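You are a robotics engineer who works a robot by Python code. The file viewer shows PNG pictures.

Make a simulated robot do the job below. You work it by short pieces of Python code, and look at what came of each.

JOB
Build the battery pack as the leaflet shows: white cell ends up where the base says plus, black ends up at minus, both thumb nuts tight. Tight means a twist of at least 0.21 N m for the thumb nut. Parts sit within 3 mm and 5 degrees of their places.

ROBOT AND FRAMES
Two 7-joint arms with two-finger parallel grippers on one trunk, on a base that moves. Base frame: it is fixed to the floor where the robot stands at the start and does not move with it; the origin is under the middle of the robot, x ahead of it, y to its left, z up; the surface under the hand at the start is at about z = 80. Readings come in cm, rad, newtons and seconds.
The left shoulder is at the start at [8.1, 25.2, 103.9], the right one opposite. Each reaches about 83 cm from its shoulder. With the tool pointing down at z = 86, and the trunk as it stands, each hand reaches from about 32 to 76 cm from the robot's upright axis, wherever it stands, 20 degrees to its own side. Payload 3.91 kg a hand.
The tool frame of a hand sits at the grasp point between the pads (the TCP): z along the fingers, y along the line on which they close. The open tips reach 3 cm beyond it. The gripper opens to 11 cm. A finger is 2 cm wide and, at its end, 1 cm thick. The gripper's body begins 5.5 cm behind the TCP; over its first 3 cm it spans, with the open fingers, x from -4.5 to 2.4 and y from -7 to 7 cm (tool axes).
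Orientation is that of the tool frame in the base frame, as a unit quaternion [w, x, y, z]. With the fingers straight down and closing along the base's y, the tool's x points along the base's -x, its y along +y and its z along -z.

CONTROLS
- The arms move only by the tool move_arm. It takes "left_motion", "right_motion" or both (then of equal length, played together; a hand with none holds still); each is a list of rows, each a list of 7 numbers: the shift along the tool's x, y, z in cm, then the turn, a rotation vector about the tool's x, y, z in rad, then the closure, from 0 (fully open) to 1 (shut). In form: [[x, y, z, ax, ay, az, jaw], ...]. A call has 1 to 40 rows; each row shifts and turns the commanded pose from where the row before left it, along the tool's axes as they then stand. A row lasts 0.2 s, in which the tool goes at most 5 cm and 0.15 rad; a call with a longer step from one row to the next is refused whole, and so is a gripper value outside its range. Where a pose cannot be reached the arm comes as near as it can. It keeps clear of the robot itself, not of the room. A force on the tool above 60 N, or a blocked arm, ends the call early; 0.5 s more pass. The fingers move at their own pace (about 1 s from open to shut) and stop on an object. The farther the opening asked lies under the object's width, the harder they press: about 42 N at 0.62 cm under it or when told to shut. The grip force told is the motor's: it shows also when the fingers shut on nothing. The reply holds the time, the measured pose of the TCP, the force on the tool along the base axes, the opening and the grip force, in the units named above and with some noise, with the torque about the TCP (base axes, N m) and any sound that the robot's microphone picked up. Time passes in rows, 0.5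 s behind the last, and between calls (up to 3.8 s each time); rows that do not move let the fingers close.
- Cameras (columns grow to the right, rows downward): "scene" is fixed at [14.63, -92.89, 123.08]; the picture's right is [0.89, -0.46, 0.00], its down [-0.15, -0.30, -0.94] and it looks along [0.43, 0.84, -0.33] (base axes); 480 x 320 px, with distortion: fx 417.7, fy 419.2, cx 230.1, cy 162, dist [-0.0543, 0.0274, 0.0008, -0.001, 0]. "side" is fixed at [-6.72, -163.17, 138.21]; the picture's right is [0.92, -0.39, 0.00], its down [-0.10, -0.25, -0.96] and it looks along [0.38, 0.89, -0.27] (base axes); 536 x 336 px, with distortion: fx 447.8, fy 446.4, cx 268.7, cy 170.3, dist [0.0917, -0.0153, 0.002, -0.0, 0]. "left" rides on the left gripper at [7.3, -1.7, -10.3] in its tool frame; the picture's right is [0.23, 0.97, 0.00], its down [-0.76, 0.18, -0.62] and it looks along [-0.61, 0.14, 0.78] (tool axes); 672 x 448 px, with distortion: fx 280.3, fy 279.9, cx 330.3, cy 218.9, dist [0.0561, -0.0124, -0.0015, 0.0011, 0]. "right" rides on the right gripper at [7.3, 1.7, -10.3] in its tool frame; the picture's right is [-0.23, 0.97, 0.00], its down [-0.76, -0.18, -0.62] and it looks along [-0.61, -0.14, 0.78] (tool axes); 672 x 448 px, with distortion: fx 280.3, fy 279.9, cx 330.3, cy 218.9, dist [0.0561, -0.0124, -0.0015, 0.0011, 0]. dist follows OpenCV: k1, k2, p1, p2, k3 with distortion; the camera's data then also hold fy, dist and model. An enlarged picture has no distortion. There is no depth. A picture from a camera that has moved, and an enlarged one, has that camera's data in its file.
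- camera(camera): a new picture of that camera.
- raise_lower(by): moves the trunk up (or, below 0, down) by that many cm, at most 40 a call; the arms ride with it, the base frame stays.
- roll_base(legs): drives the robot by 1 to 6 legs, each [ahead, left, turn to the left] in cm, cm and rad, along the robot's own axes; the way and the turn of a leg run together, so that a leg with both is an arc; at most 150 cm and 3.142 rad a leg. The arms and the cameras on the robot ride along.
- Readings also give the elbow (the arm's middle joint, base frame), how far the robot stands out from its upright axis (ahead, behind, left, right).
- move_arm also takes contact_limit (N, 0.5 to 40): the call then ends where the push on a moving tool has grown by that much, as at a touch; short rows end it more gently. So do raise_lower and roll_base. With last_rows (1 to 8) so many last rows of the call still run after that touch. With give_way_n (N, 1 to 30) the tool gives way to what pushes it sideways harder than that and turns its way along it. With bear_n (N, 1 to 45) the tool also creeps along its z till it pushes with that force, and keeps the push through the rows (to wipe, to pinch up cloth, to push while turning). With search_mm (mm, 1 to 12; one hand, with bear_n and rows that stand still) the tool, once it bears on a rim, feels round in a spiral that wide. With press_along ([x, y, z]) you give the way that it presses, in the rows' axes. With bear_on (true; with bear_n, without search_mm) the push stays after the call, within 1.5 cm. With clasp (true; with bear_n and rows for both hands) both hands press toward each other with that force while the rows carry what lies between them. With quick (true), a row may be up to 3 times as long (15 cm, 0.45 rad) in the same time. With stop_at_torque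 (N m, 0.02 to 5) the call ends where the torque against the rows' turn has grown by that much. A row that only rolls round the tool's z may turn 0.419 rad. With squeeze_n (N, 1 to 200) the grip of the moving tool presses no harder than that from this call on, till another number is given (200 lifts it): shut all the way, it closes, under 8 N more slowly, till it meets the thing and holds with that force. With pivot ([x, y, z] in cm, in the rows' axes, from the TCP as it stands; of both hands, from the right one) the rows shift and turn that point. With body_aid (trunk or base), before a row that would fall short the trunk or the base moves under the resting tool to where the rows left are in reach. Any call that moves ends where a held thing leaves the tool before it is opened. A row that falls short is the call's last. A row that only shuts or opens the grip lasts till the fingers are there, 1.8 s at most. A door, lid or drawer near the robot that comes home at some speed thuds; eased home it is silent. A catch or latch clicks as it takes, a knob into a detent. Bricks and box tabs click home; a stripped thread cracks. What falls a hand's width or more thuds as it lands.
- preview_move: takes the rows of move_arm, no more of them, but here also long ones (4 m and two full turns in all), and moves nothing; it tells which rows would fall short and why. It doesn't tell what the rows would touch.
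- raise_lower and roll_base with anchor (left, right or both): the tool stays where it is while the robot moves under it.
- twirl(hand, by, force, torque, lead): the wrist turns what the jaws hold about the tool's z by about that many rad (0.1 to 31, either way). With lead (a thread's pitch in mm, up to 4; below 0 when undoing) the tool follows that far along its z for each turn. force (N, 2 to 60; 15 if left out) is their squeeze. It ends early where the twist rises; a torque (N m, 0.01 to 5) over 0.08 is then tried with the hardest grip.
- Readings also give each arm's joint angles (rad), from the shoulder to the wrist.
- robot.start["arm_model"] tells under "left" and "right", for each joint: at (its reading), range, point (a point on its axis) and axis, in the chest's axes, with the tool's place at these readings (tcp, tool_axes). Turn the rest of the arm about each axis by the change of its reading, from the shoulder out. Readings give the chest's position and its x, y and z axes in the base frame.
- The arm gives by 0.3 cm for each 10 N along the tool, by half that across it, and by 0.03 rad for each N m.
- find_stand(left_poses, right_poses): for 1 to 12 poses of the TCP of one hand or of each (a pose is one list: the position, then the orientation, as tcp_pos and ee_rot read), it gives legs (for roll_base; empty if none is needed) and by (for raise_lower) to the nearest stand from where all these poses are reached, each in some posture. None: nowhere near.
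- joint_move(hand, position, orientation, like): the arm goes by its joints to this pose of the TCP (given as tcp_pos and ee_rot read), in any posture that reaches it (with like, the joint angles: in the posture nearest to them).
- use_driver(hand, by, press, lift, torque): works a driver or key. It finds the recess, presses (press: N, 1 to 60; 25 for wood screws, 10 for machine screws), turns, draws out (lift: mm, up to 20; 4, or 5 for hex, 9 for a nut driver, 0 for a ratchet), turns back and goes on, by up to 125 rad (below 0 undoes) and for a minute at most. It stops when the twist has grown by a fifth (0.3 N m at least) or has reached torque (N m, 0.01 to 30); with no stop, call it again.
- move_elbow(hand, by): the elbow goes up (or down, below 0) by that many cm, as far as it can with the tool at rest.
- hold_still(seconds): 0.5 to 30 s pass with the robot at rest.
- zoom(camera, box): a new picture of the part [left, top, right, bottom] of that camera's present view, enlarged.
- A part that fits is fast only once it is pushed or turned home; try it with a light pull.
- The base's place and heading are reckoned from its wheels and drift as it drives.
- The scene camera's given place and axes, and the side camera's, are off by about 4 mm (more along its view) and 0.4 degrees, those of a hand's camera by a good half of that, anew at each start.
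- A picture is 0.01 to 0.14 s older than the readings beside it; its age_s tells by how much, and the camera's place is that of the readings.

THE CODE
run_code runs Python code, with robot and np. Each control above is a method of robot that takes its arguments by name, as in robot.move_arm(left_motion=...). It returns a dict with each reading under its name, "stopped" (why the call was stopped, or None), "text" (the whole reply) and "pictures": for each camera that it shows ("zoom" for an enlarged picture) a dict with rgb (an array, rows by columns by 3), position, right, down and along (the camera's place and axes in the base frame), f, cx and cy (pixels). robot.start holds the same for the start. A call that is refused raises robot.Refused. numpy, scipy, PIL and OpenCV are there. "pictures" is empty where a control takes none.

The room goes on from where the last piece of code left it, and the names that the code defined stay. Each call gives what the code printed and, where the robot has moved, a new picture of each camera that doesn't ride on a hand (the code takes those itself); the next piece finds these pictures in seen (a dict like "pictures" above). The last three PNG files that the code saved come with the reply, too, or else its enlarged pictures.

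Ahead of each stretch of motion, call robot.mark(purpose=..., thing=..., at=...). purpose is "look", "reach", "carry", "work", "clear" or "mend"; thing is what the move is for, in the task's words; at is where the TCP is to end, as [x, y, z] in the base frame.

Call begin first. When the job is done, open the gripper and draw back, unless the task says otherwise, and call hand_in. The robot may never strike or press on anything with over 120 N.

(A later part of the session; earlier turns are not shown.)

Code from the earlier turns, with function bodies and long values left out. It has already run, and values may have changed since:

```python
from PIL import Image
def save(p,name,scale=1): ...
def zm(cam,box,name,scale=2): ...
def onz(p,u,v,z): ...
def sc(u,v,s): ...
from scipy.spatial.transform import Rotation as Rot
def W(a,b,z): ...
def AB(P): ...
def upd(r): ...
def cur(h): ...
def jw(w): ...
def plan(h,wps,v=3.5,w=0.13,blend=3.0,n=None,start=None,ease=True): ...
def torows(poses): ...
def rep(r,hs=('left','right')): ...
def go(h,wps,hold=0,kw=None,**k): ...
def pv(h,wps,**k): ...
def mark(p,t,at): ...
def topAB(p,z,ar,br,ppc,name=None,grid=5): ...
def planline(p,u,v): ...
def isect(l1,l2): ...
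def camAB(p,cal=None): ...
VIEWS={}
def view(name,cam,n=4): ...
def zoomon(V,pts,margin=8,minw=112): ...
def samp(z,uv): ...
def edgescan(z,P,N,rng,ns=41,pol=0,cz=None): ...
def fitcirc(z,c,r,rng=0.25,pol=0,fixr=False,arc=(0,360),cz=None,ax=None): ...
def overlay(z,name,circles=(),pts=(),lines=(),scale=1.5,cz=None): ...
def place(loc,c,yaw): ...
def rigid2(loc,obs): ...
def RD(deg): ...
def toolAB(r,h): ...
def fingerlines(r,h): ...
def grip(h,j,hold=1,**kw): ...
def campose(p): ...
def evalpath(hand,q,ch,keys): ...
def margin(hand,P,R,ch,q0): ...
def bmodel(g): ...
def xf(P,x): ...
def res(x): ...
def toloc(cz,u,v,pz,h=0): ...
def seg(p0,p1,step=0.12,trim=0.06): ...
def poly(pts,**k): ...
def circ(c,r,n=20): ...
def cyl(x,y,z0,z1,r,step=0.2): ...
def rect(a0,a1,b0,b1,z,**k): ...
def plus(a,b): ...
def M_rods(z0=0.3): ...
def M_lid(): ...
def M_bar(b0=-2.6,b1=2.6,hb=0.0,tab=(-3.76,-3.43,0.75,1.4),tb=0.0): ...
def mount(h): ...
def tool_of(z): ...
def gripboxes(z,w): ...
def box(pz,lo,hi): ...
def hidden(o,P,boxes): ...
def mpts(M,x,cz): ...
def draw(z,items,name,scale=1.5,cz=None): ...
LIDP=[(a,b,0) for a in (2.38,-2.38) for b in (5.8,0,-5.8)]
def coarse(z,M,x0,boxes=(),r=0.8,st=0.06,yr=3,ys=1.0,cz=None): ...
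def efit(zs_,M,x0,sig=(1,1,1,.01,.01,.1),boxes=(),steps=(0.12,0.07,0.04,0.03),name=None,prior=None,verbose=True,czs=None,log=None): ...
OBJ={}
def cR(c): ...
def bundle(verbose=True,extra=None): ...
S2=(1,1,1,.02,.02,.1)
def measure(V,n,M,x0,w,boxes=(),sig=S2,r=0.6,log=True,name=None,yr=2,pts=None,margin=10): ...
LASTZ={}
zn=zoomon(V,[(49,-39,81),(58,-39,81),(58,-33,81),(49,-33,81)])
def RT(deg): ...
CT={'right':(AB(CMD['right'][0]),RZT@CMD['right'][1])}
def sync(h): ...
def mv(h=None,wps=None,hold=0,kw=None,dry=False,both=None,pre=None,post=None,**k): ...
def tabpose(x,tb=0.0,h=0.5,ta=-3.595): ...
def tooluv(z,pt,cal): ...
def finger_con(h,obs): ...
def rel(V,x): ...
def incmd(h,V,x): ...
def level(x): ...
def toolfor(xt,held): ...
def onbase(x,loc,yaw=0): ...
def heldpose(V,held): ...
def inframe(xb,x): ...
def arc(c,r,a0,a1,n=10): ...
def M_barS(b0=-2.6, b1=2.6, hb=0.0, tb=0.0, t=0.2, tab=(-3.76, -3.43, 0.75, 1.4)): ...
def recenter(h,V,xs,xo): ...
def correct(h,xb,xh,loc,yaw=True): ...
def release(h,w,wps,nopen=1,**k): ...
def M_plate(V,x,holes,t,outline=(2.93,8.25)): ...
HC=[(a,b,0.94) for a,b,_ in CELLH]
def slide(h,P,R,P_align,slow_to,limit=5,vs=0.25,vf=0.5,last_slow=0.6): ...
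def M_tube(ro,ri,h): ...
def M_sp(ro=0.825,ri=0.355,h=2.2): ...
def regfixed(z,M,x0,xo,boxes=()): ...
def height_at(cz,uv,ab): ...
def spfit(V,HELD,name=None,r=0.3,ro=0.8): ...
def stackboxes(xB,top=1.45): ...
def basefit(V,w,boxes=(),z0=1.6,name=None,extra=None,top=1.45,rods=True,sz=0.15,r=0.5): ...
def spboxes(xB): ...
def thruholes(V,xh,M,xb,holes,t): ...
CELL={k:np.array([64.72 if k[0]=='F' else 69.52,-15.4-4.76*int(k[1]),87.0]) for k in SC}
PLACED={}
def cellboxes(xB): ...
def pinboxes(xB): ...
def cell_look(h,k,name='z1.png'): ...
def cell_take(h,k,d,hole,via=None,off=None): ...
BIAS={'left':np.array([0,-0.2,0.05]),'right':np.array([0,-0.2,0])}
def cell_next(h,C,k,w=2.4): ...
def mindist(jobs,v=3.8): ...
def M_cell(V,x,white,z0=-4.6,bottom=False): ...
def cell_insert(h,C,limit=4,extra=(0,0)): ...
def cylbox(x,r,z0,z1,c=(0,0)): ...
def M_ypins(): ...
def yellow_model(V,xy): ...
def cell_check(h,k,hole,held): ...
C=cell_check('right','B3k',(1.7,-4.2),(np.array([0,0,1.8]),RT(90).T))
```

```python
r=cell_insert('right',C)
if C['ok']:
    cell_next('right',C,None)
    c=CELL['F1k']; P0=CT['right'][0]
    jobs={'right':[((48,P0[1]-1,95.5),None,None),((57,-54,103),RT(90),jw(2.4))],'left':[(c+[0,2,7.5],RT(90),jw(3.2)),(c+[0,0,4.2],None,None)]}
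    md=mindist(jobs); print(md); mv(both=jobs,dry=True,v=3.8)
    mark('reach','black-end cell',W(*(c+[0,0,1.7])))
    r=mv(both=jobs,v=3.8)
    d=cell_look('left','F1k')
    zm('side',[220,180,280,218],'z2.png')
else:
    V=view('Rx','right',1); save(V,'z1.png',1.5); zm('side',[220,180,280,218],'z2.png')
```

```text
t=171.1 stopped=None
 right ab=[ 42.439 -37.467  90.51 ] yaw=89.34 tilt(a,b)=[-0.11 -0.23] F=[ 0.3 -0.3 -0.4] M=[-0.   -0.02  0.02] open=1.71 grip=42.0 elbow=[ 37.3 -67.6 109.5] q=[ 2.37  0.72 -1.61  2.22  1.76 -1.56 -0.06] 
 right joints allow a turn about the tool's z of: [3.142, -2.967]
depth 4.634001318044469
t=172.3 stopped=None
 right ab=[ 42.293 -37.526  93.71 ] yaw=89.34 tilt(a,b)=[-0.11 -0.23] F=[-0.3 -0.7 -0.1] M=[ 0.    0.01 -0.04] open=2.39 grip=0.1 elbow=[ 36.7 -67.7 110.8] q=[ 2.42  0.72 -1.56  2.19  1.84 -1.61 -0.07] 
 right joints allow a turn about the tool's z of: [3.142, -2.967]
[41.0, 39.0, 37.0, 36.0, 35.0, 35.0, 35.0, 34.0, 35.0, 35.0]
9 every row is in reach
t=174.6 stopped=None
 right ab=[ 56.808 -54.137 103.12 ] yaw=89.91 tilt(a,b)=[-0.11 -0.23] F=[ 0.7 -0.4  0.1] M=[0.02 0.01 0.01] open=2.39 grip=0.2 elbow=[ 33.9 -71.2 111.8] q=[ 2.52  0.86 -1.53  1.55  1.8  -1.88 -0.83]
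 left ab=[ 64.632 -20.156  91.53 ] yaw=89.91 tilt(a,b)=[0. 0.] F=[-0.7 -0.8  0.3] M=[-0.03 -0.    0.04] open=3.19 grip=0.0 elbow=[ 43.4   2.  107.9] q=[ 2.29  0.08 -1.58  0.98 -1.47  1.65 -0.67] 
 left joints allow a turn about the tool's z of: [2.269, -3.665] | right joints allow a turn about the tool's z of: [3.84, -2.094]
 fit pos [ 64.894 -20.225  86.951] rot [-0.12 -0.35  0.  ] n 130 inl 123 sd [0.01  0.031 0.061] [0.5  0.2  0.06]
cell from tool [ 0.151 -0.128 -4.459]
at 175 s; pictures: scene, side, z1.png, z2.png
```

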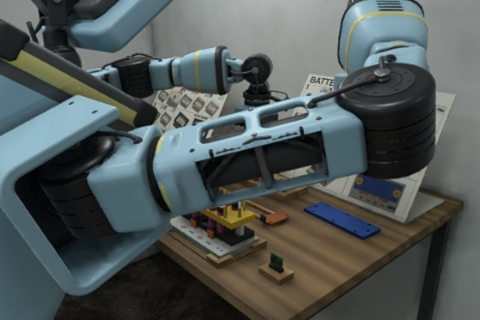

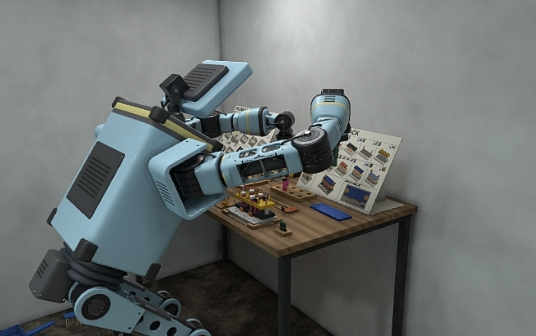

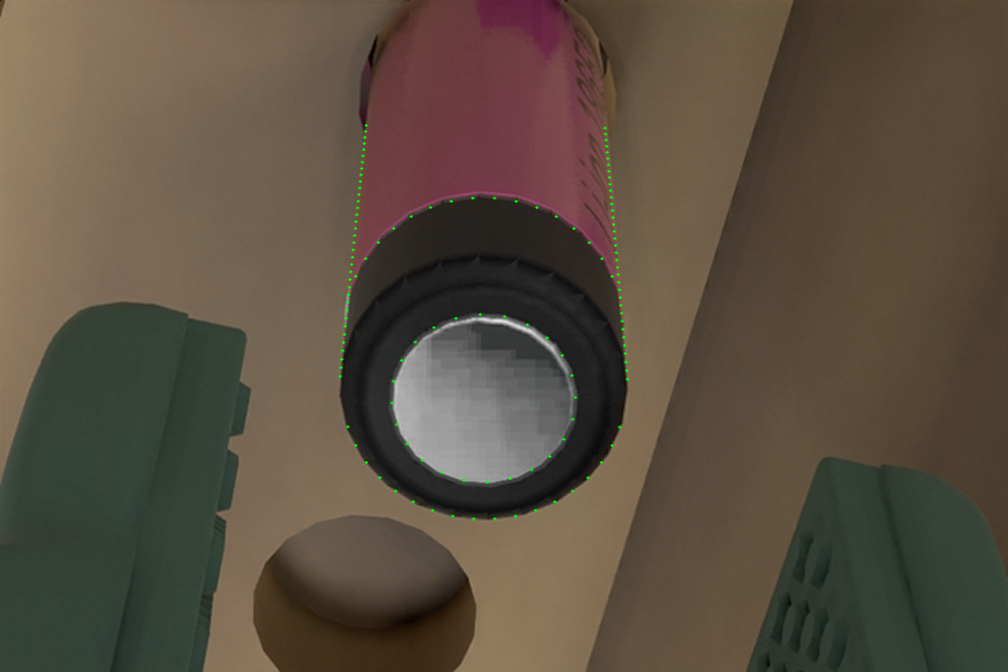

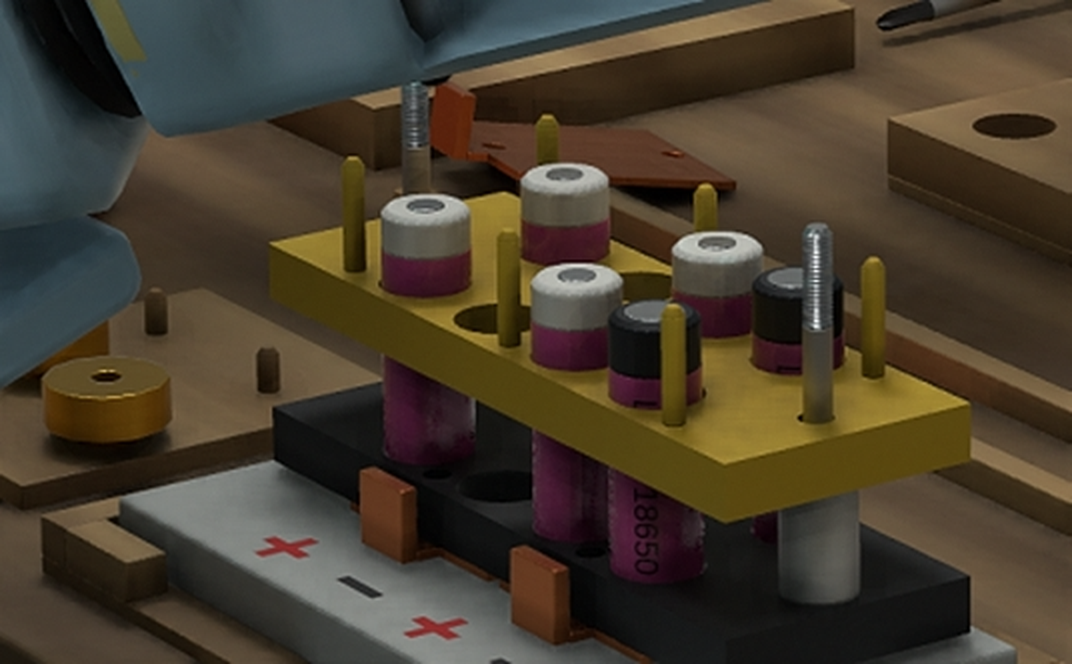

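```python
BIAS['left']=np.array([0.03,-0.2,-0.1])
C=cell_take('left','F1k',d,(-1.7,1.4))
```

```text
t=176.1 stopped=None
 left ab=[ 64.785 -20.119  88.74 ] yaw=89.91 tilt(a,b)=[ 0.07 -0.09] F=[ 0.8  0.9 -0.4] M=[-0.06 -0.04  0.  ] open=1.69 grip=41.5 elbow=[ 43.5   1.9 106.3] q=[ 2.24  0.08 -1.59  1.   -1.49  1.6  -0.67] 
 left joints allow a turn about the tool's z of: [2.269, -3.665]
t=179.2 stopped=None
 left ab=[ 38.798 -31.68   95.5  ] yaw=89.50 tilt(a,b)=[0.25 0.05] F=[ 0.2  0.6 -0.5] M=[ 0.01 -0.    0.  ] open=1.69 grip=41.6 elbow=[ 41.9  -1.3 112.9] q=[ 2.43 -0.02 -1.48  1.75 -1.3   1.61  0.19] 
 left joints allow a turn about the tool's z of: [3.142, -2.967]
[-0.294  0.122  0.247]
 fit pos [ 38.747 -31.894  93.94 ] rot [ 0.51 -0.08  0.  ] n 156 inl 137 sd [0.011 0.024 0.044] [0.15 0.14 0.06]
in hand [ 0.157 -0.014  1.753]
 fit pos [ 40.552 -33.351  86.875] rot [ 0.03 -0.03 -0.58] n 164 inl 146 sd [0.005 0.012 0.032] [0.16 0.15 0.1 ]
bottom from hole [-0.111  0.098  0.566] tilt [ 0.48 -0.05]
at 179 s; pictures: scene, side, z2.png, z3.png
```

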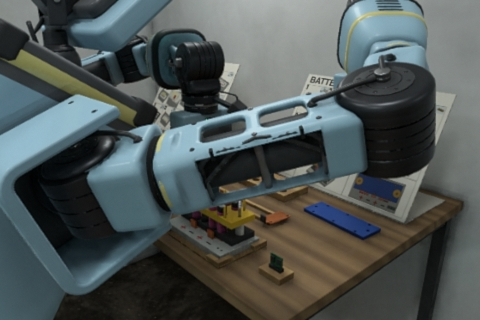

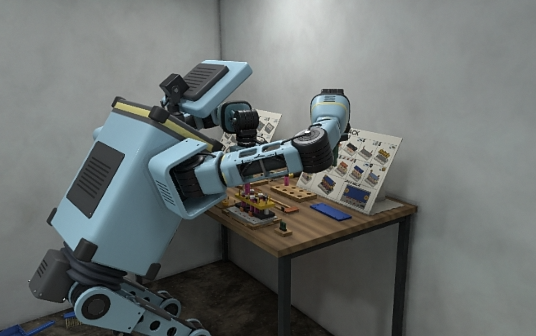

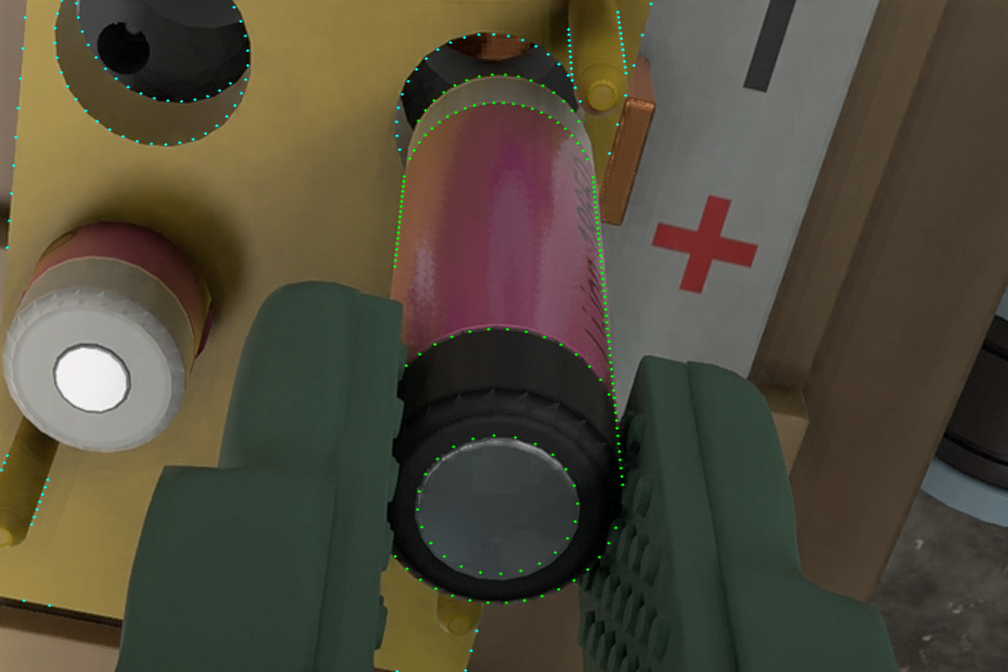

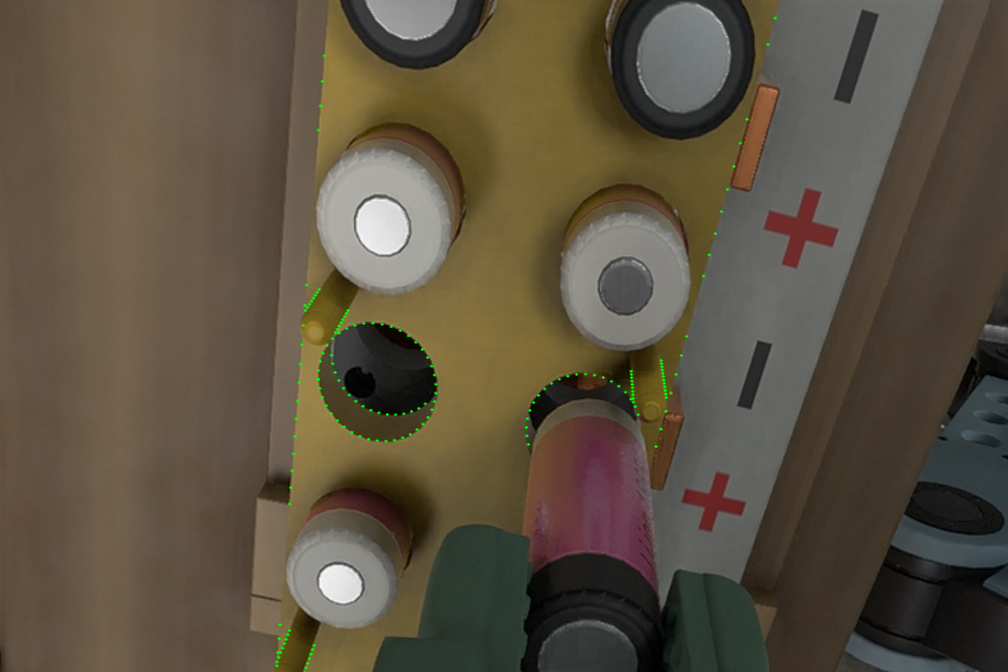

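```python
r=cell_insert('left',C)
BIAS['left']=np.array([0.12,-0.27,-0.1])
if C['ok']:
    d=cell_next('left',C,'B0k')
    V=VIEWS['l_B0k']; save(V,'z4.png',1.5)
    if np.abs(d[:2]).max()<0.6:
        C=cell_take('left','B0k',d,(1.7,1.4),via=(-5,-1.5,7.5))
else:
    V=view('Lx','left',1); save(V,'z1.png',1.5); zm('side',[220,180,280,218],'z2.png')
```

```text
t=182.8 stopped=None
 left ab=[ 38.917 -31.83   90.3  ] yaw=89.50 tilt(a,b)=[-0.11 -0.23] F=[-0.6  0.  -0.4] M=[ 0.01 -0.    0.  ] open=1.69 grip=42.0 elbow=[ 42.5  -1.2 109.7] q=[ 2.34 -0.02 -1.56  1.78 -1.39  1.54  0.21] 
 left joints allow a turn about the tool's z of: [3.142, -2.967]
depth 4.580694892978713
t=184.1 stopped=None
 left ab=[ 39.015 -31.894  93.63 ] yaw=89.50 tilt(a,b)=[-0.11 -0.23] F=[-0.5  0.3 -0.2] M=[-0.04 -0.   -0.01] open=2.36 grip=0.1 elbow=[ 42.4  -1.1 111.2] q=[ 2.39 -0.02 -1.5   1.76 -1.34  1.58  0.2 ] 
 left joints allow a turn about the tool's z of: [3.142, -2.967]
t=187.1 stopped=None
 left ab=[ 69.54  -15.346  91.43 ] yaw=89.91 tilt(a,b)=[0. 0.] F=[ 0.6 -0.4 -0.4] M=[ 0.03 -0.01  0.01] open=3.16 grip=0.1 elbow=[ 43.4   0.8 107.8] q=[ 2.27  0.04 -1.59  0.69 -1.48  1.65 -0.93] 
 left joints allow a turn about the tool's z of: [2.094, -3.84]
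 fit pos [ 69.641 -15.576  86.96 ] rot [-0.08 -0.2  -0.  ] n 130 inl 127 sd [0.009 0.03  0.06 ] [0.48 0.19 0.06]
cell from tool [ 0.178 -0.171 -4.469]
t=188.6 stopped=None
 left ab=[ 69.695 -15.433  88.88 ] yaw=89.91 tilt(a,b)=[ 0.16 -0.02] F=[0.7 1.4 0.4] M=[ 0.03 -0.01  0.  ] open=1.67 grip=42.1 elbow=[ 43.8   0.8 106.4] q=[ 2.23  0.04 -1.61  0.7  -1.5   1.61 -0.92] 
 left joints allow a turn about the tool's z of: [2.094, -3.84]
t=191.8 stopped=None
 left ab=[ 42.334 -32.055  95.54 ] yaw=89.66 tilt(a,b)=[ 0.16 -0.02] F=[-0.3  0.3 -0.3] M=[ 0.01  0.03 -0.04] open=1.67 grip=42.2 elbow=[ 42.   -1.2 112.3] q=[ 2.41 -0.02 -1.49  1.64 -1.32  1.62  0.08] 
 left joints allow a turn about the tool's z of: [2.967, -3.142]
[-0.034 -0.064  0.219]
 fit pos [ 42.514 -32.19   93.892] rot [0.62 0.15 0.  ] n 156 inl 133 sd [0.011 0.024 0.045] [0.15 0.14 0.06]
in hand [ 0.155 -0.032  1.774]
 fit pos [ 40.805 -33.523  86.891] rot [-0.   -0.04 -0.54] n 72 inl 56 sd [0.01  0.02  0.055] [0.17 0.16 0.21]
bottom from hole [-0.021  0.019  0.501] tilt [0.62 0.19]
at 192 s; pictures: scene, side, z4.png, z2.png, z3.png
```

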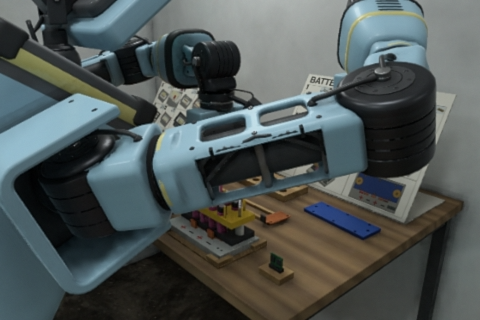

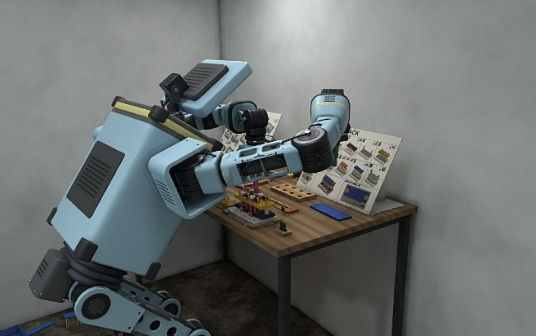

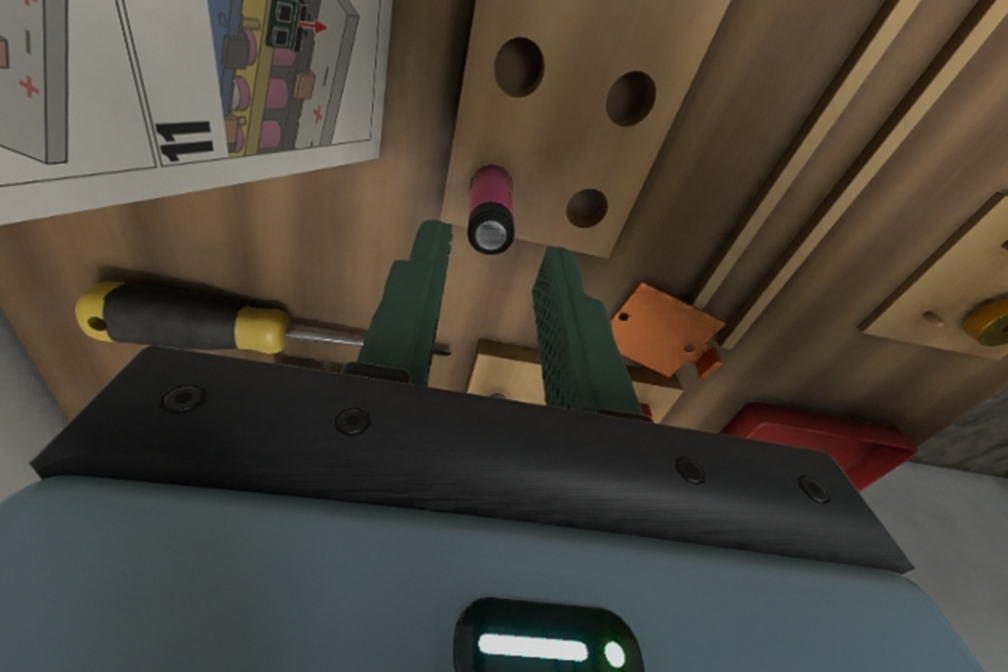

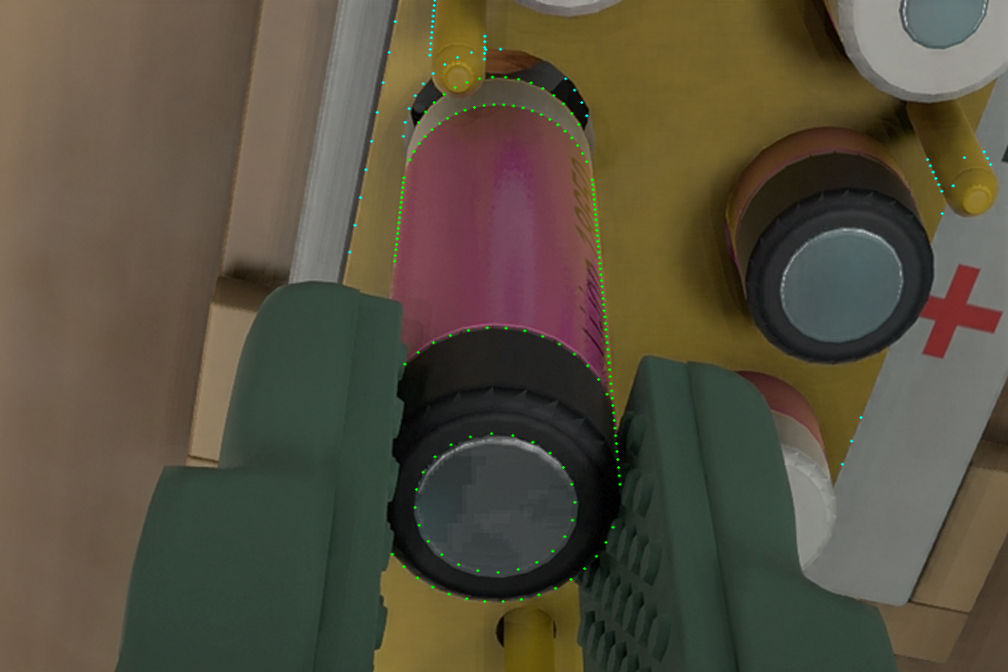

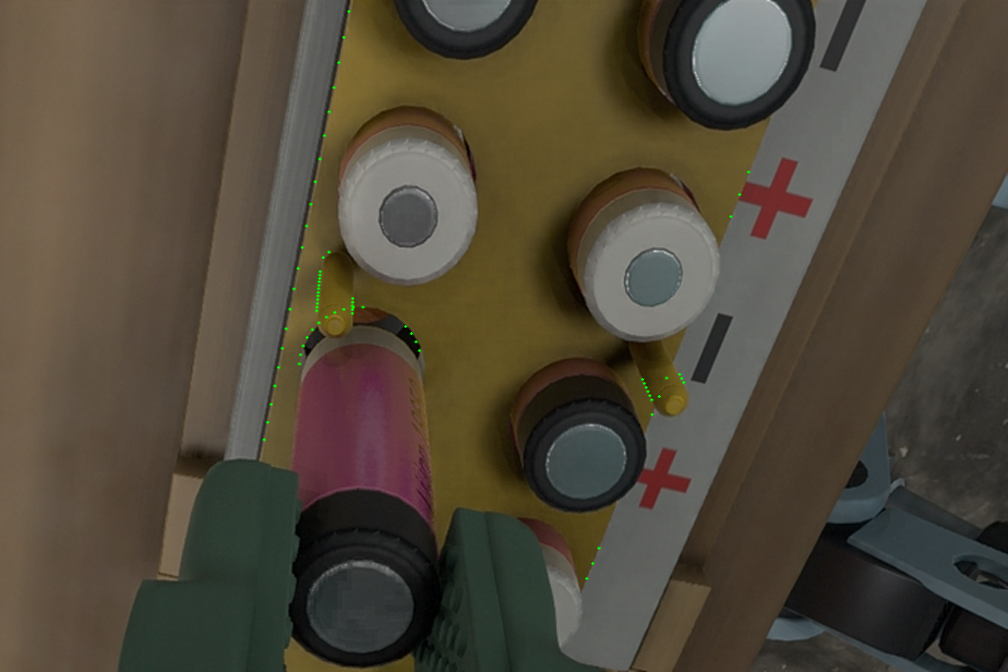

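```python
r=cell_insert('left',C)
zz=dict(robot.zoom(camera='scene',box=[75,150,155,203])['pictures']['zoom']); zz['cam']='scene'; cs=camAB(zz); c0=camAB(VIEWS['L0'])
print('tab top',onz(cs,*sc(236,186,2),81.6),'hole',onz(cs,*sc(285,220,2),80.2),'corner',onz(cs,*sc(262,216,2),80.2),'edge',onz(cs,*sc(470,188,2),80.2))
print('L0 red',onz(c0,*sc(920,3,1.5),81.0),onz(c0,*sc(880,5,1.5),80.2))
print('tray',onz(cs,*sc(220,258,2),82.2),onz(cs,*sc(705,143,2),82.2))
V=VIEWS['l_B0k']; cz=camAB(V)
for uv,z_ in (((624,316),80.5),((689,348),81.4)): print(onz(cz,*sc(*uv,1.5),z_))
zm('side',[220,180,280,218],'z1.png')
```

```text
t=195.3 stopped=None
 left ab=[ 42.316 -31.999  90.66 ] yaw=89.59 tilt(a,b)=[ 0.16 -0.02] F=[-0.5  0.5 -0.6] M=[ 0.01  0.01 -0.02] open=1.67 grip=42.2 elbow=[ 42.9  -1.  109.5] q=[ 2.33 -0.01 -1.57  1.68 -1.4   1.55  0.1 ] 
 left joints allow a turn about the tool's z of: [2.967, -2.967]
depth 4.286572835580856
tab top [37.948 19.358 81.6  ] hole [39.361 20.033 80.2  ] corner [39.054 20.684 80.2  ] edge [43.912 19.247 80.2  ]
L0 red [37.856 19.781 81.   ] [38.943 20.412 80.2  ]
tray [34.892 13.164 82.2  ] [47.372 13.195 82.2  ]
[59.696 -8.96  80.5  ]
[55.194 -8.092 81.4  ]
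at 195 s; pictures: scene, side, z1.png
```

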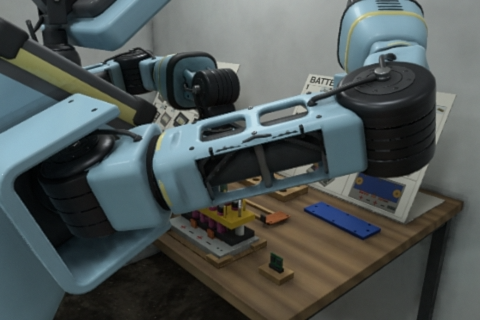

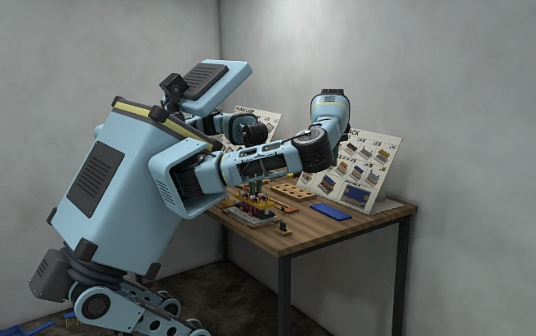

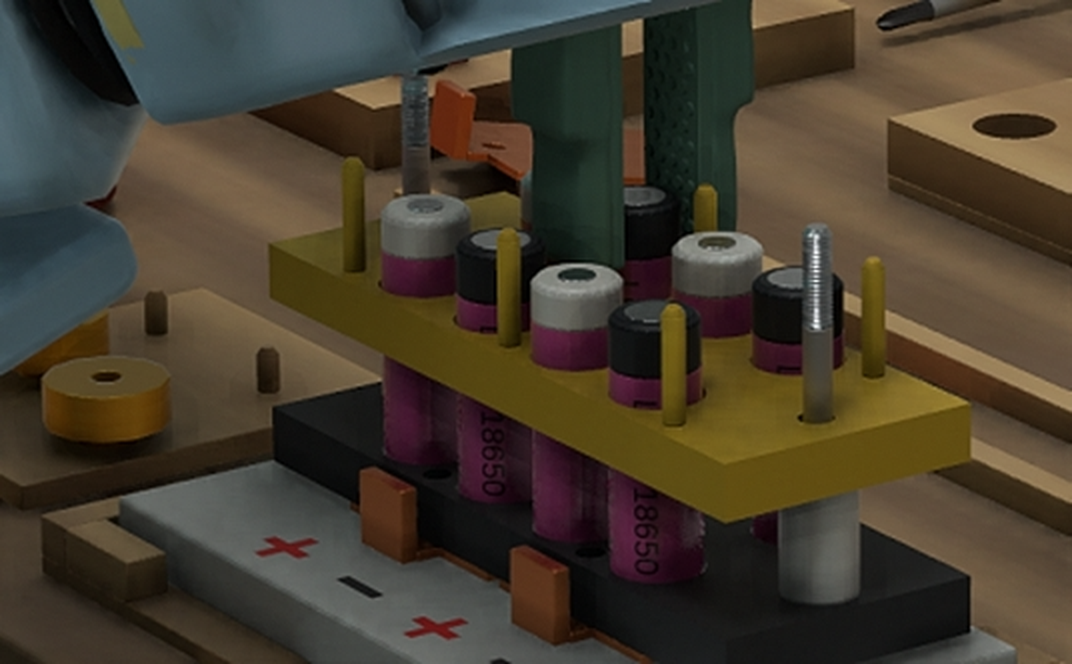

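```python
cz=camAB(zn); zt_=81.0
H1,H2=onz(cz,*sc(532,210,1.5),zt_),onz(cz,*sc(289,342,1.5),zt_); print(H1,H2,np.linalg.norm(H1-H2))
xn=np.r_[(H1+H2)/2,0,0,np.arctan2(*(H2-H1)[1::-1])]; print(np.degrees(xn[5]))
for uv in ((541,163),(247,325),(349,487),(633,343),(569,213),(610,295)): print(toloc(cz,*sc(*uv,1.5),xn))
for uv in ((598,232),(614,227),(657,301),(641,309)): print(toloc(cz,*sc(*uv,1.5),xn,1.45))
```

```text
[ 51.761 -37.95   81.   ] [ 56.521 -38.411  81.   ] 4.782158295199984
-5.5239197267607505
[-2.874 -0.589  0.   ]
[ 2.869 -0.588  0.   ]
[2.894 2.78  0.   ]
[-2.878  2.793  0.   ]
[-2.911  0.329  0.   ]
[-2.9    1.863  0.   ]
[-3.386  0.404  1.45 ]
[-3.646  0.453  1.45 ]
[-3.737  1.835  1.45 ]
[-3.448  1.831  1.45 ]
at 195 s; pictures: none, as the robot has not moved
```

```python
cell_next('left',C,None)
XN=xn.copy(); XN[2]=80.95
XR=np.r_[0,0,80.2,0,0,np.radians(-16)]; XR[:2]=np.array([39.3,20.05])+2.38*np.array([np.cos(XR[5]),np.sin(XR[5])])
PR,RR=tabpose(XN,tb=1.1,ta=-3.55); PLf,RLf=tabpose(XR,tb=-1.1,ta=-3.55); print(PR,PLf)
P0=CT['left'][0]
jobs={'left':[((45,-28,95.5),None,None),((44,5,95),None,None),(PLf+[0,0,7.5],RLf,jw(2.2)),(PLf+[0,0,3.0],None,None)],'right':[((56,-49,100),None,None),(PR+[0,0,7],RR,jw(2.2)),(PR+[0,0,2.5],None,None)]}
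print(mindist(jobs)); mv(both=jobs,dry=True,v=3.8)
mark('reach','red-tab and black-tab copper bars',W(*PLf))
r=mv(both=jobs,v=3.8)
MN=M_bar(-0.59,2.79,0,(-3.70,-3.40,0.75,1.45),1.1); MR=M_bar(-2.79,0.59,0,(-3.70,-3.40,0.75,1.45),-1.1)
VL=view('L7','left',1); VR=view('R21','right',1); save(VL,'z3.png',1.5)
xr_=measure(VL,'red',MR,XR,2.2,name='z1.png',yr=5,r=0.8,sig=(1,1,.2,.01,.01,.1)); xk_=measure(VR,'blk',MN,XN,2.2,name='z2.png',sig=(1,1,.2,.01,.01,.1))
xcl=incmd('left',VL,xr_); xcr=incmd('right',VR,xk_)
print(tabpose(level(xcl),tb=-1.1,ta=-3.55)[0]-CT['left'][0],tabpose(level(xcr),tb=1.1,ta=-3.55)[0]-CT['right'][0])
```

```text
t=196.6 stopped=None
 left ab=[ 42.374 -31.972  93.77 ] yaw=88.93 tilt(a,b)=[ 0.23 -0.11] F=[0.2 0.1 0.6] M=[ 0.01 -0.02  0.02] open=2.36 grip=0.0 elbow=[ 42.5  -1.2 111.5] q=[ 2.4  -0.01 -1.53  1.66 -1.33  1.59  0.08] 
 left joints allow a turn about the tool's z of: [2.967, -3.142]
[ 50.713 -36.744  84.45 ] [37.872 19.315 83.7  ]
[26.0, 26.0, 27.0, 29.0, 31.0, 33.0, 36.0, 38.0, 40.0, 42.0, 45.0, 47.0, 49.0, 51.0, 54.0, 57.0, 58.0, 58.0]
17 every row is in reach
t=200.5 stopped=None
 left ab=[37.828 19.244 86.94 ] yaw=74.25 tilt(a,b)=[ 0.06 -0.1 ] F=[-0.1  1.4 -0.2] M=[ 0.01  0.02 -0.02] open=2.27 grip=0.0 elbow=[ 11.5  35.7 104. ] q=[ 2.16  1.61 -1.49  2.26 -1.52  1.63 -1.2 ]
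 right ab=[ 50.537 -36.802  86.99 ] yaw=84.22 tilt(a,b)=[ 0.17 -0.44] F=[ 0.5 -0.3  0. ] M=[-0.01 -0.02 -0.02] open=2.29 grip=0.0 elbow=[ 39.5 -65.4 106.8] q=[ 2.28  0.64 -1.65  1.92  1.66 -1.54 -0.18] 
 left joints allow a turn about the tool's z of: [1.745, -4.189] | right joints allow a turn about the tool's z of: [3.142, -2.793]
red fit pos [41.351 19.231 80.166] rot [ -0.35   0.03 -15.37] n 186 inl 177 sd [0.009 0.011 0.03 ] [0.32 0.36 0.17]
blk fit pos [ 54.283 -38.279  80.956] rot [-0.1  -0.15 -5.38] n 175 inl 168 sd [0.014 0.015 0.043] [0.33 0.3  0.15]
[-0.125 -0.266 -3.392] [ 0.078 -0.021 -2.664]
at 200 s; pictures: scene, side, z3.png, z1.png, z2.png
```

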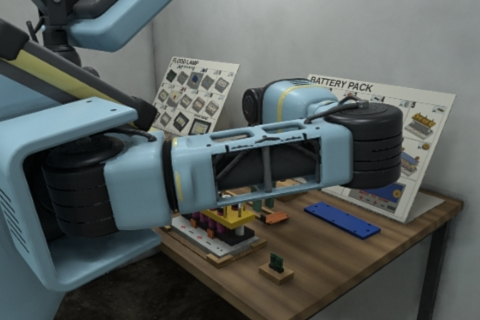

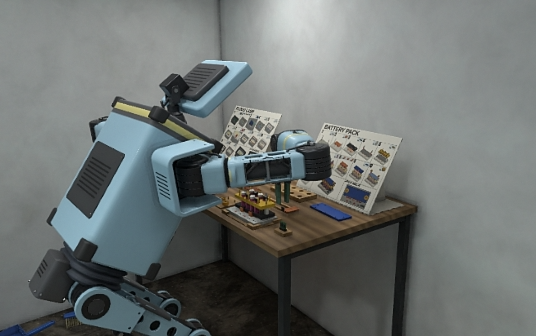

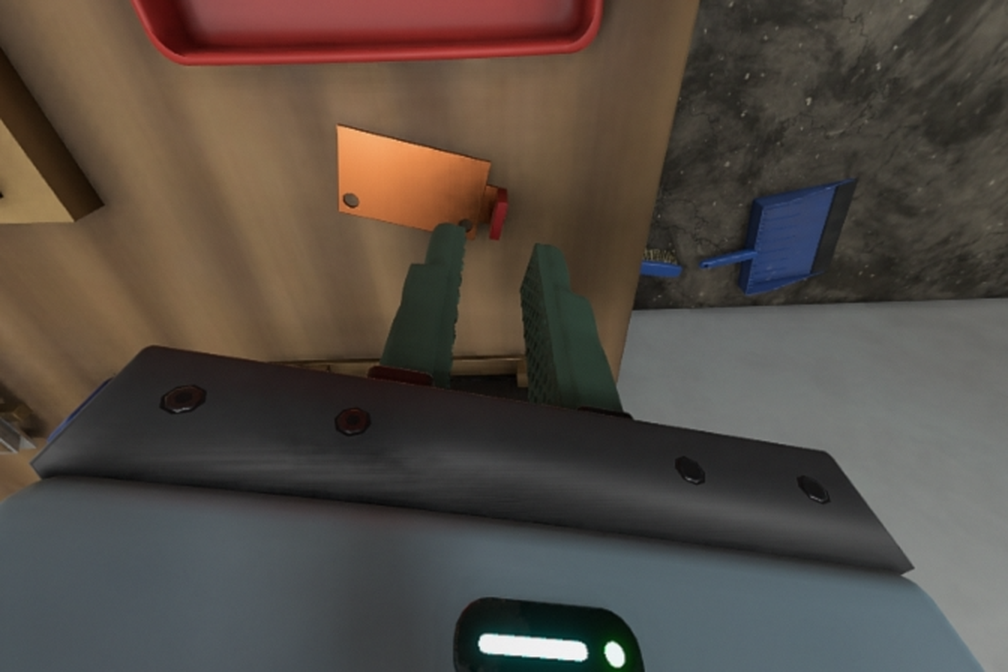

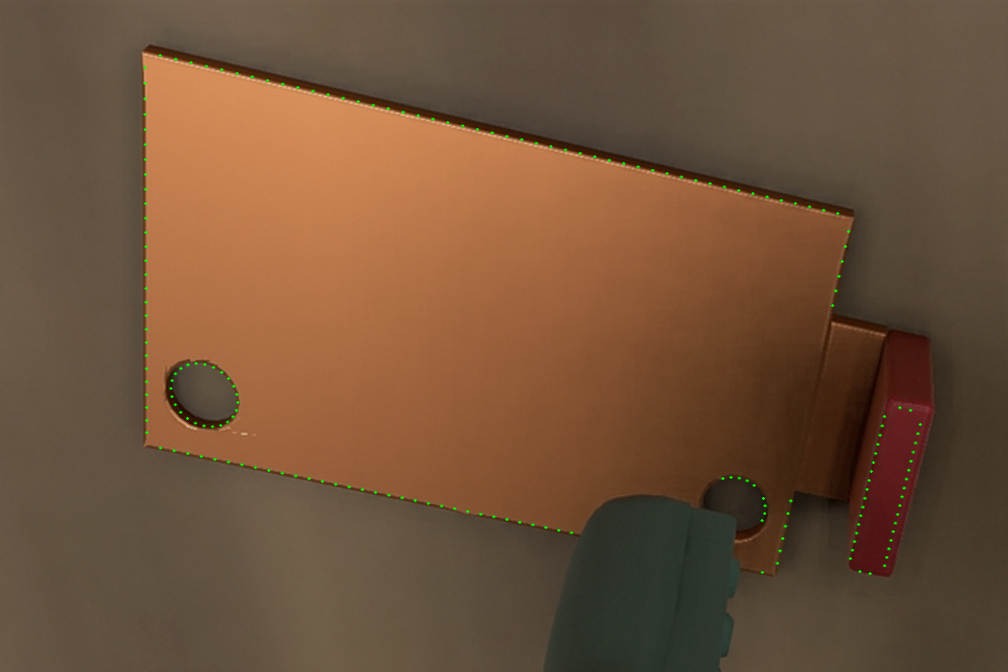

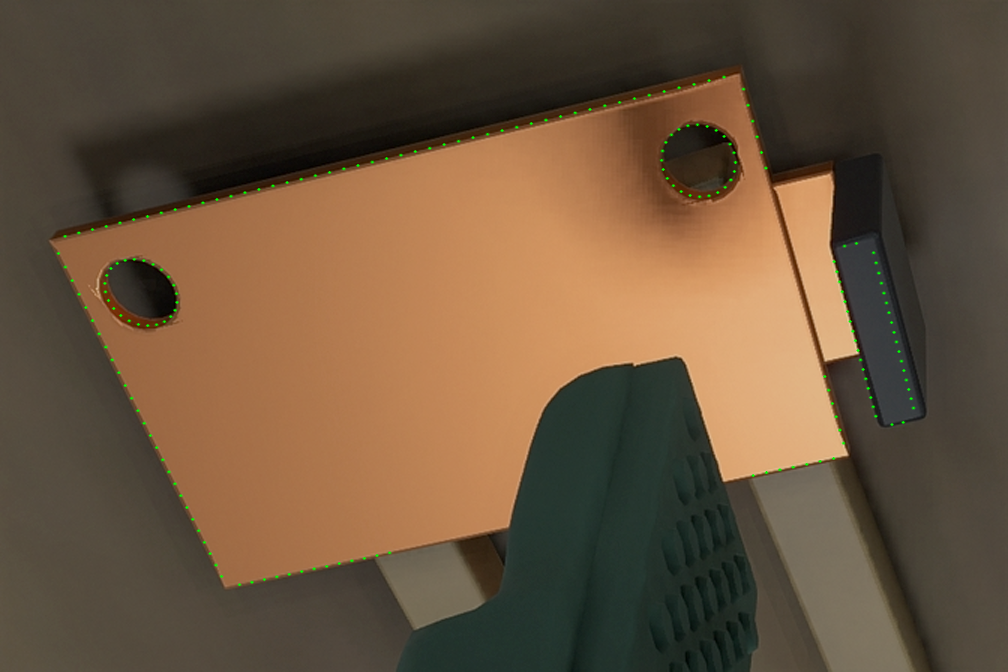

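```python
VL=view('l_nb1','left',1); VR=view('r_nb1','right',1)
print(MN.shape, MR.shape, S2)
xl=measure(VL,'nbl',MR,level(xcl),2.2,sig=(1,1,.15,.02,.02,.1),r=0.5,yr=2,name='z1.png')
xr=measure(VR,'nbr',MN,level(xcr),2.2,sig=(1,1,.15,.02,.02,.1),r=0.5,yr=2,name='z2.png')
for h,V_,x,tb in (('left',VL,xl,-1.1),('right',VR,xr,1.1)):
    xc=incmd(h,V_,x); P,R=tabpose(level(xc),tb=tb,ta=-3.59); print(h,xc,P,P-CT[h][0],np.degrees(Rot.from_matrix(R@CT[h][1].T).as_rotvec()))
Image.fromarray(np.hstack([VL['rgb'],VR['rgb']])).save('z3.png')
```

```text
(219, 7) (219, 7) (1, 1, 1, 0.02, 0.02, 0.1)
nbl fit pos [41.452 19.304 79.949] rot [  1.47   0.55 -15.12] n 161 inl 146 sd [0.015 0.017 0.049] [0.44 0.56 0.2 ]
nbr fit pos [ 54.294 -38.269  80.921] rot [ 0.03 -0.39 -5.45] n 172 inl 160 sd [0.014 0.015 0.044] [0.37 0.32 0.16]
left [41.563 19.225 79.591  0.028  0.012 -0.268] [37.81  19.116 83.091] [-0.062 -0.199 -3.609] [0.    0.    0.628]
right [ 54.238 -38.172  80.751   0.01   -0.004  -0.092] [ 50.765 -36.746  84.251] [ 0.052 -0.002 -2.699] [0.    0.    0.226]
at 200 s; pictures: z1.png, z2.png, z3.png
```

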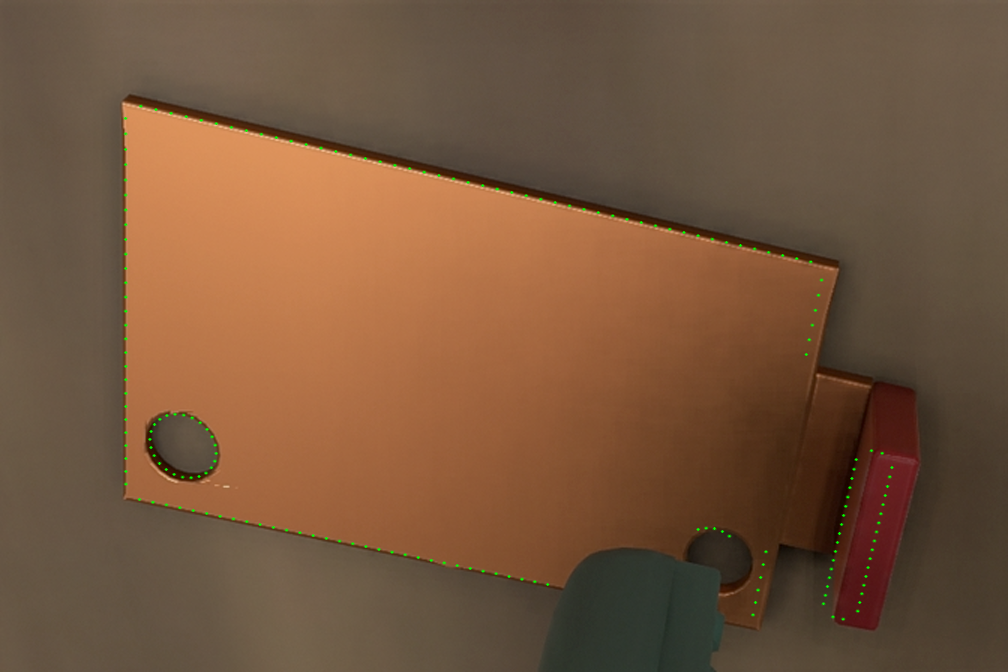

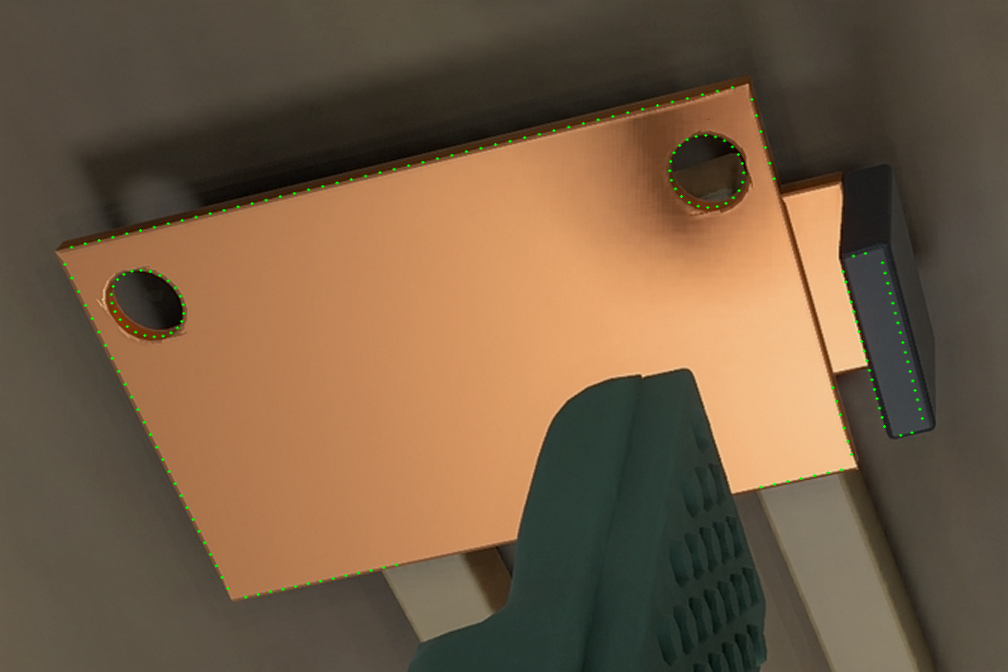

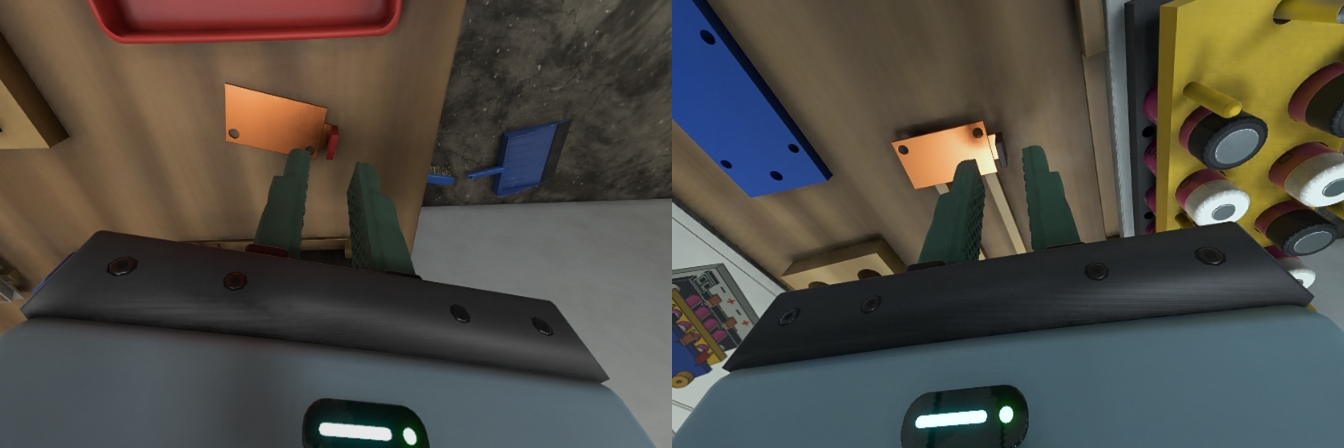

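```python
z=LASTZ['nbl']; bx=gripboxes(VL,2.2)
x0=xl.copy(); x0[3:5]=0
cpos=camAB(VL)['position']
best=[]
for dz in (0.15,0.3,0.45):
    x=x0.copy(); d=cpos-x[:3]; x[:3]+=d*dz/d[2]
    x=coarse(z,MR,x,bx,r=0.2,st=0.03,yr=1,ys=0.5)
    x=efit(z,MR,x,(1,1,.3,.01,.01,.1),bx); best.append(x)
xl=best[1]; draw(z,[(MR,xl,bx)],'z1.png')
xc=incmd('left',VL,xl); P,R=tabpose(level(xc),tb=-1.1,ta=-3.62); print(xc,P,P-CT['left'][0],np.degrees(Rot.from_matrix(R@CT['left'][1].T).as_rotvec()))
print(tool_of(VL)[0],CT['left'][0],tool_of(VR)[0],CT['right'][0])
```

```text
fit pos [41.352 19.234 80.161] rot [ -0.26   0.01 -15.4 ] n 184 inl 176 sd [0.009 0.012 0.031] [0.32 0.37 0.17]
 fit pos [41.351 19.233 80.164] rot [ -0.27   0.04 -15.39] n 185 inl 177 sd [0.009 0.012 0.031] [0.32 0.37 0.17]
 fit pos [41.35  19.232 80.167] rot [ -0.28   0.07 -15.38] n 185 inl 177 sd [0.009 0.012 0.031] [0.32 0.37 0.17]
[41.462 19.154 79.805 -0.002  0.003 -0.273] [37.679 19.071 83.305] [-0.193 -0.244 -3.395] [0.    0.    0.361]
[37.747 19.397 87.051] [37.872 19.315 86.7  ] [ 50.758 -36.769  87.096] [ 50.713 -36.744  86.95 ]
at 200 s; pictures: z1.png
```

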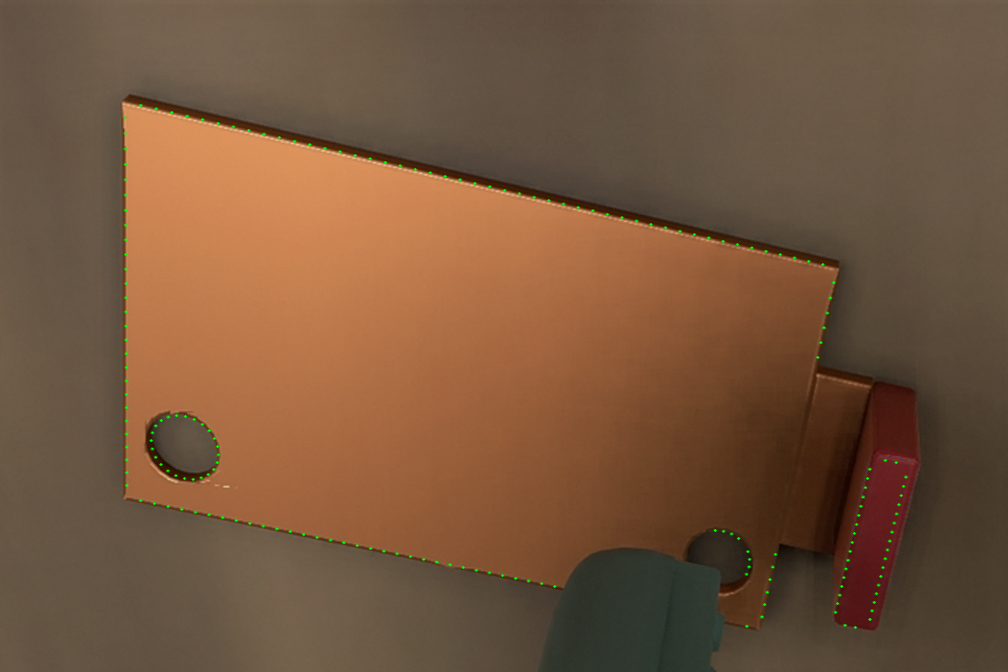

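```python
Pl,Rl=tabpose(level(incmd('left',VL,xl)),tb=-1.1,ta=-3.595)
Pr,Rr=tabpose(level(incmd('right',VR,xr)),tb=1.1,ta=-3.61)
mark('reach','top bars with red and black tabs',W(*Pr))
r=mv(both={'left':[(Pl,Rl,None)],'right':[(Pr,Rr,None)]},v=1.3,hold=1,post=1.0)
VL2=view('l_nb2','left',1); VR2=view('r_nb2','right',1)
heldL0=(np.array([0,0,0.]),None)
xl2=measure(VL2,'nbl',MR,xl,0.35,sig=(1,1,.15,.02,.02,.1),r=0.4,yr=2,name='z1.png')
xr2=measure(VR2,'nbr',MN,xr,0.35,sig=(1,1,.15,.02,.02,.1),r=0.4,yr=2,name='z2.png')
heldL=rel(VL2,xl2); heldR=rel(VR2,xr2)
for hd in (heldL,heldR): print(hd[0],np.degrees(Rot.from_matrix(RT(90)@hd[1]).as_rotvec()))
```

```text
t=201.9 stopped=None
 left ab=[37.62  18.963 83.48 ] yaw=74.32 tilt(a,b)=[ 0.16 -0.04] F=[0.9 0.8 0.9] M=[0.02 0.01 0.03] open=0.26 grip=42.2 elbow=[ 11.4  35.3 103.4] q=[ 2.1   1.61 -1.54  2.28 -1.59  1.54 -1.19]
 right ab=[ 50.45  -36.956  84.33 ] yaw=84.70 tilt(a,b)=[ 0.02 -0.41] F=[-0.7  0.8  0.2] M=[-0.01 -0.01  0.01] open=0.28 grip=42.0 elbow=[ 39.4 -65.5 105.8] q=[ 2.26  0.64 -1.7   1.93  1.62 -1.49 -0.18] 
 left joints allow a turn about the tool's z of: [1.745, -4.189] | right joints allow a turn about the tool's z of: [3.142, -2.793]
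nbl fit pos [41.386 19.23  80.187] rot [ -0.6   -0.05 -15.65] n 145 inl 137 sd [0.017 0.019 0.04 ] [0.35 0.56 0.26]
nbr fit pos [ 54.141 -38.298  80.955] rot [-0.05 -0.38 -5.39] n 143 inl 134 sd [0.021 0.021 0.054] [0.37 0.49 0.21]
[-1.116 -3.578  3.464] [-0.559  0.02   0.136]
[ 1.167 -3.571  3.44 ] [ 0.376 -0.193 -0.232]
at 202 s; pictures: scene, side, z1.png, z2.png
```

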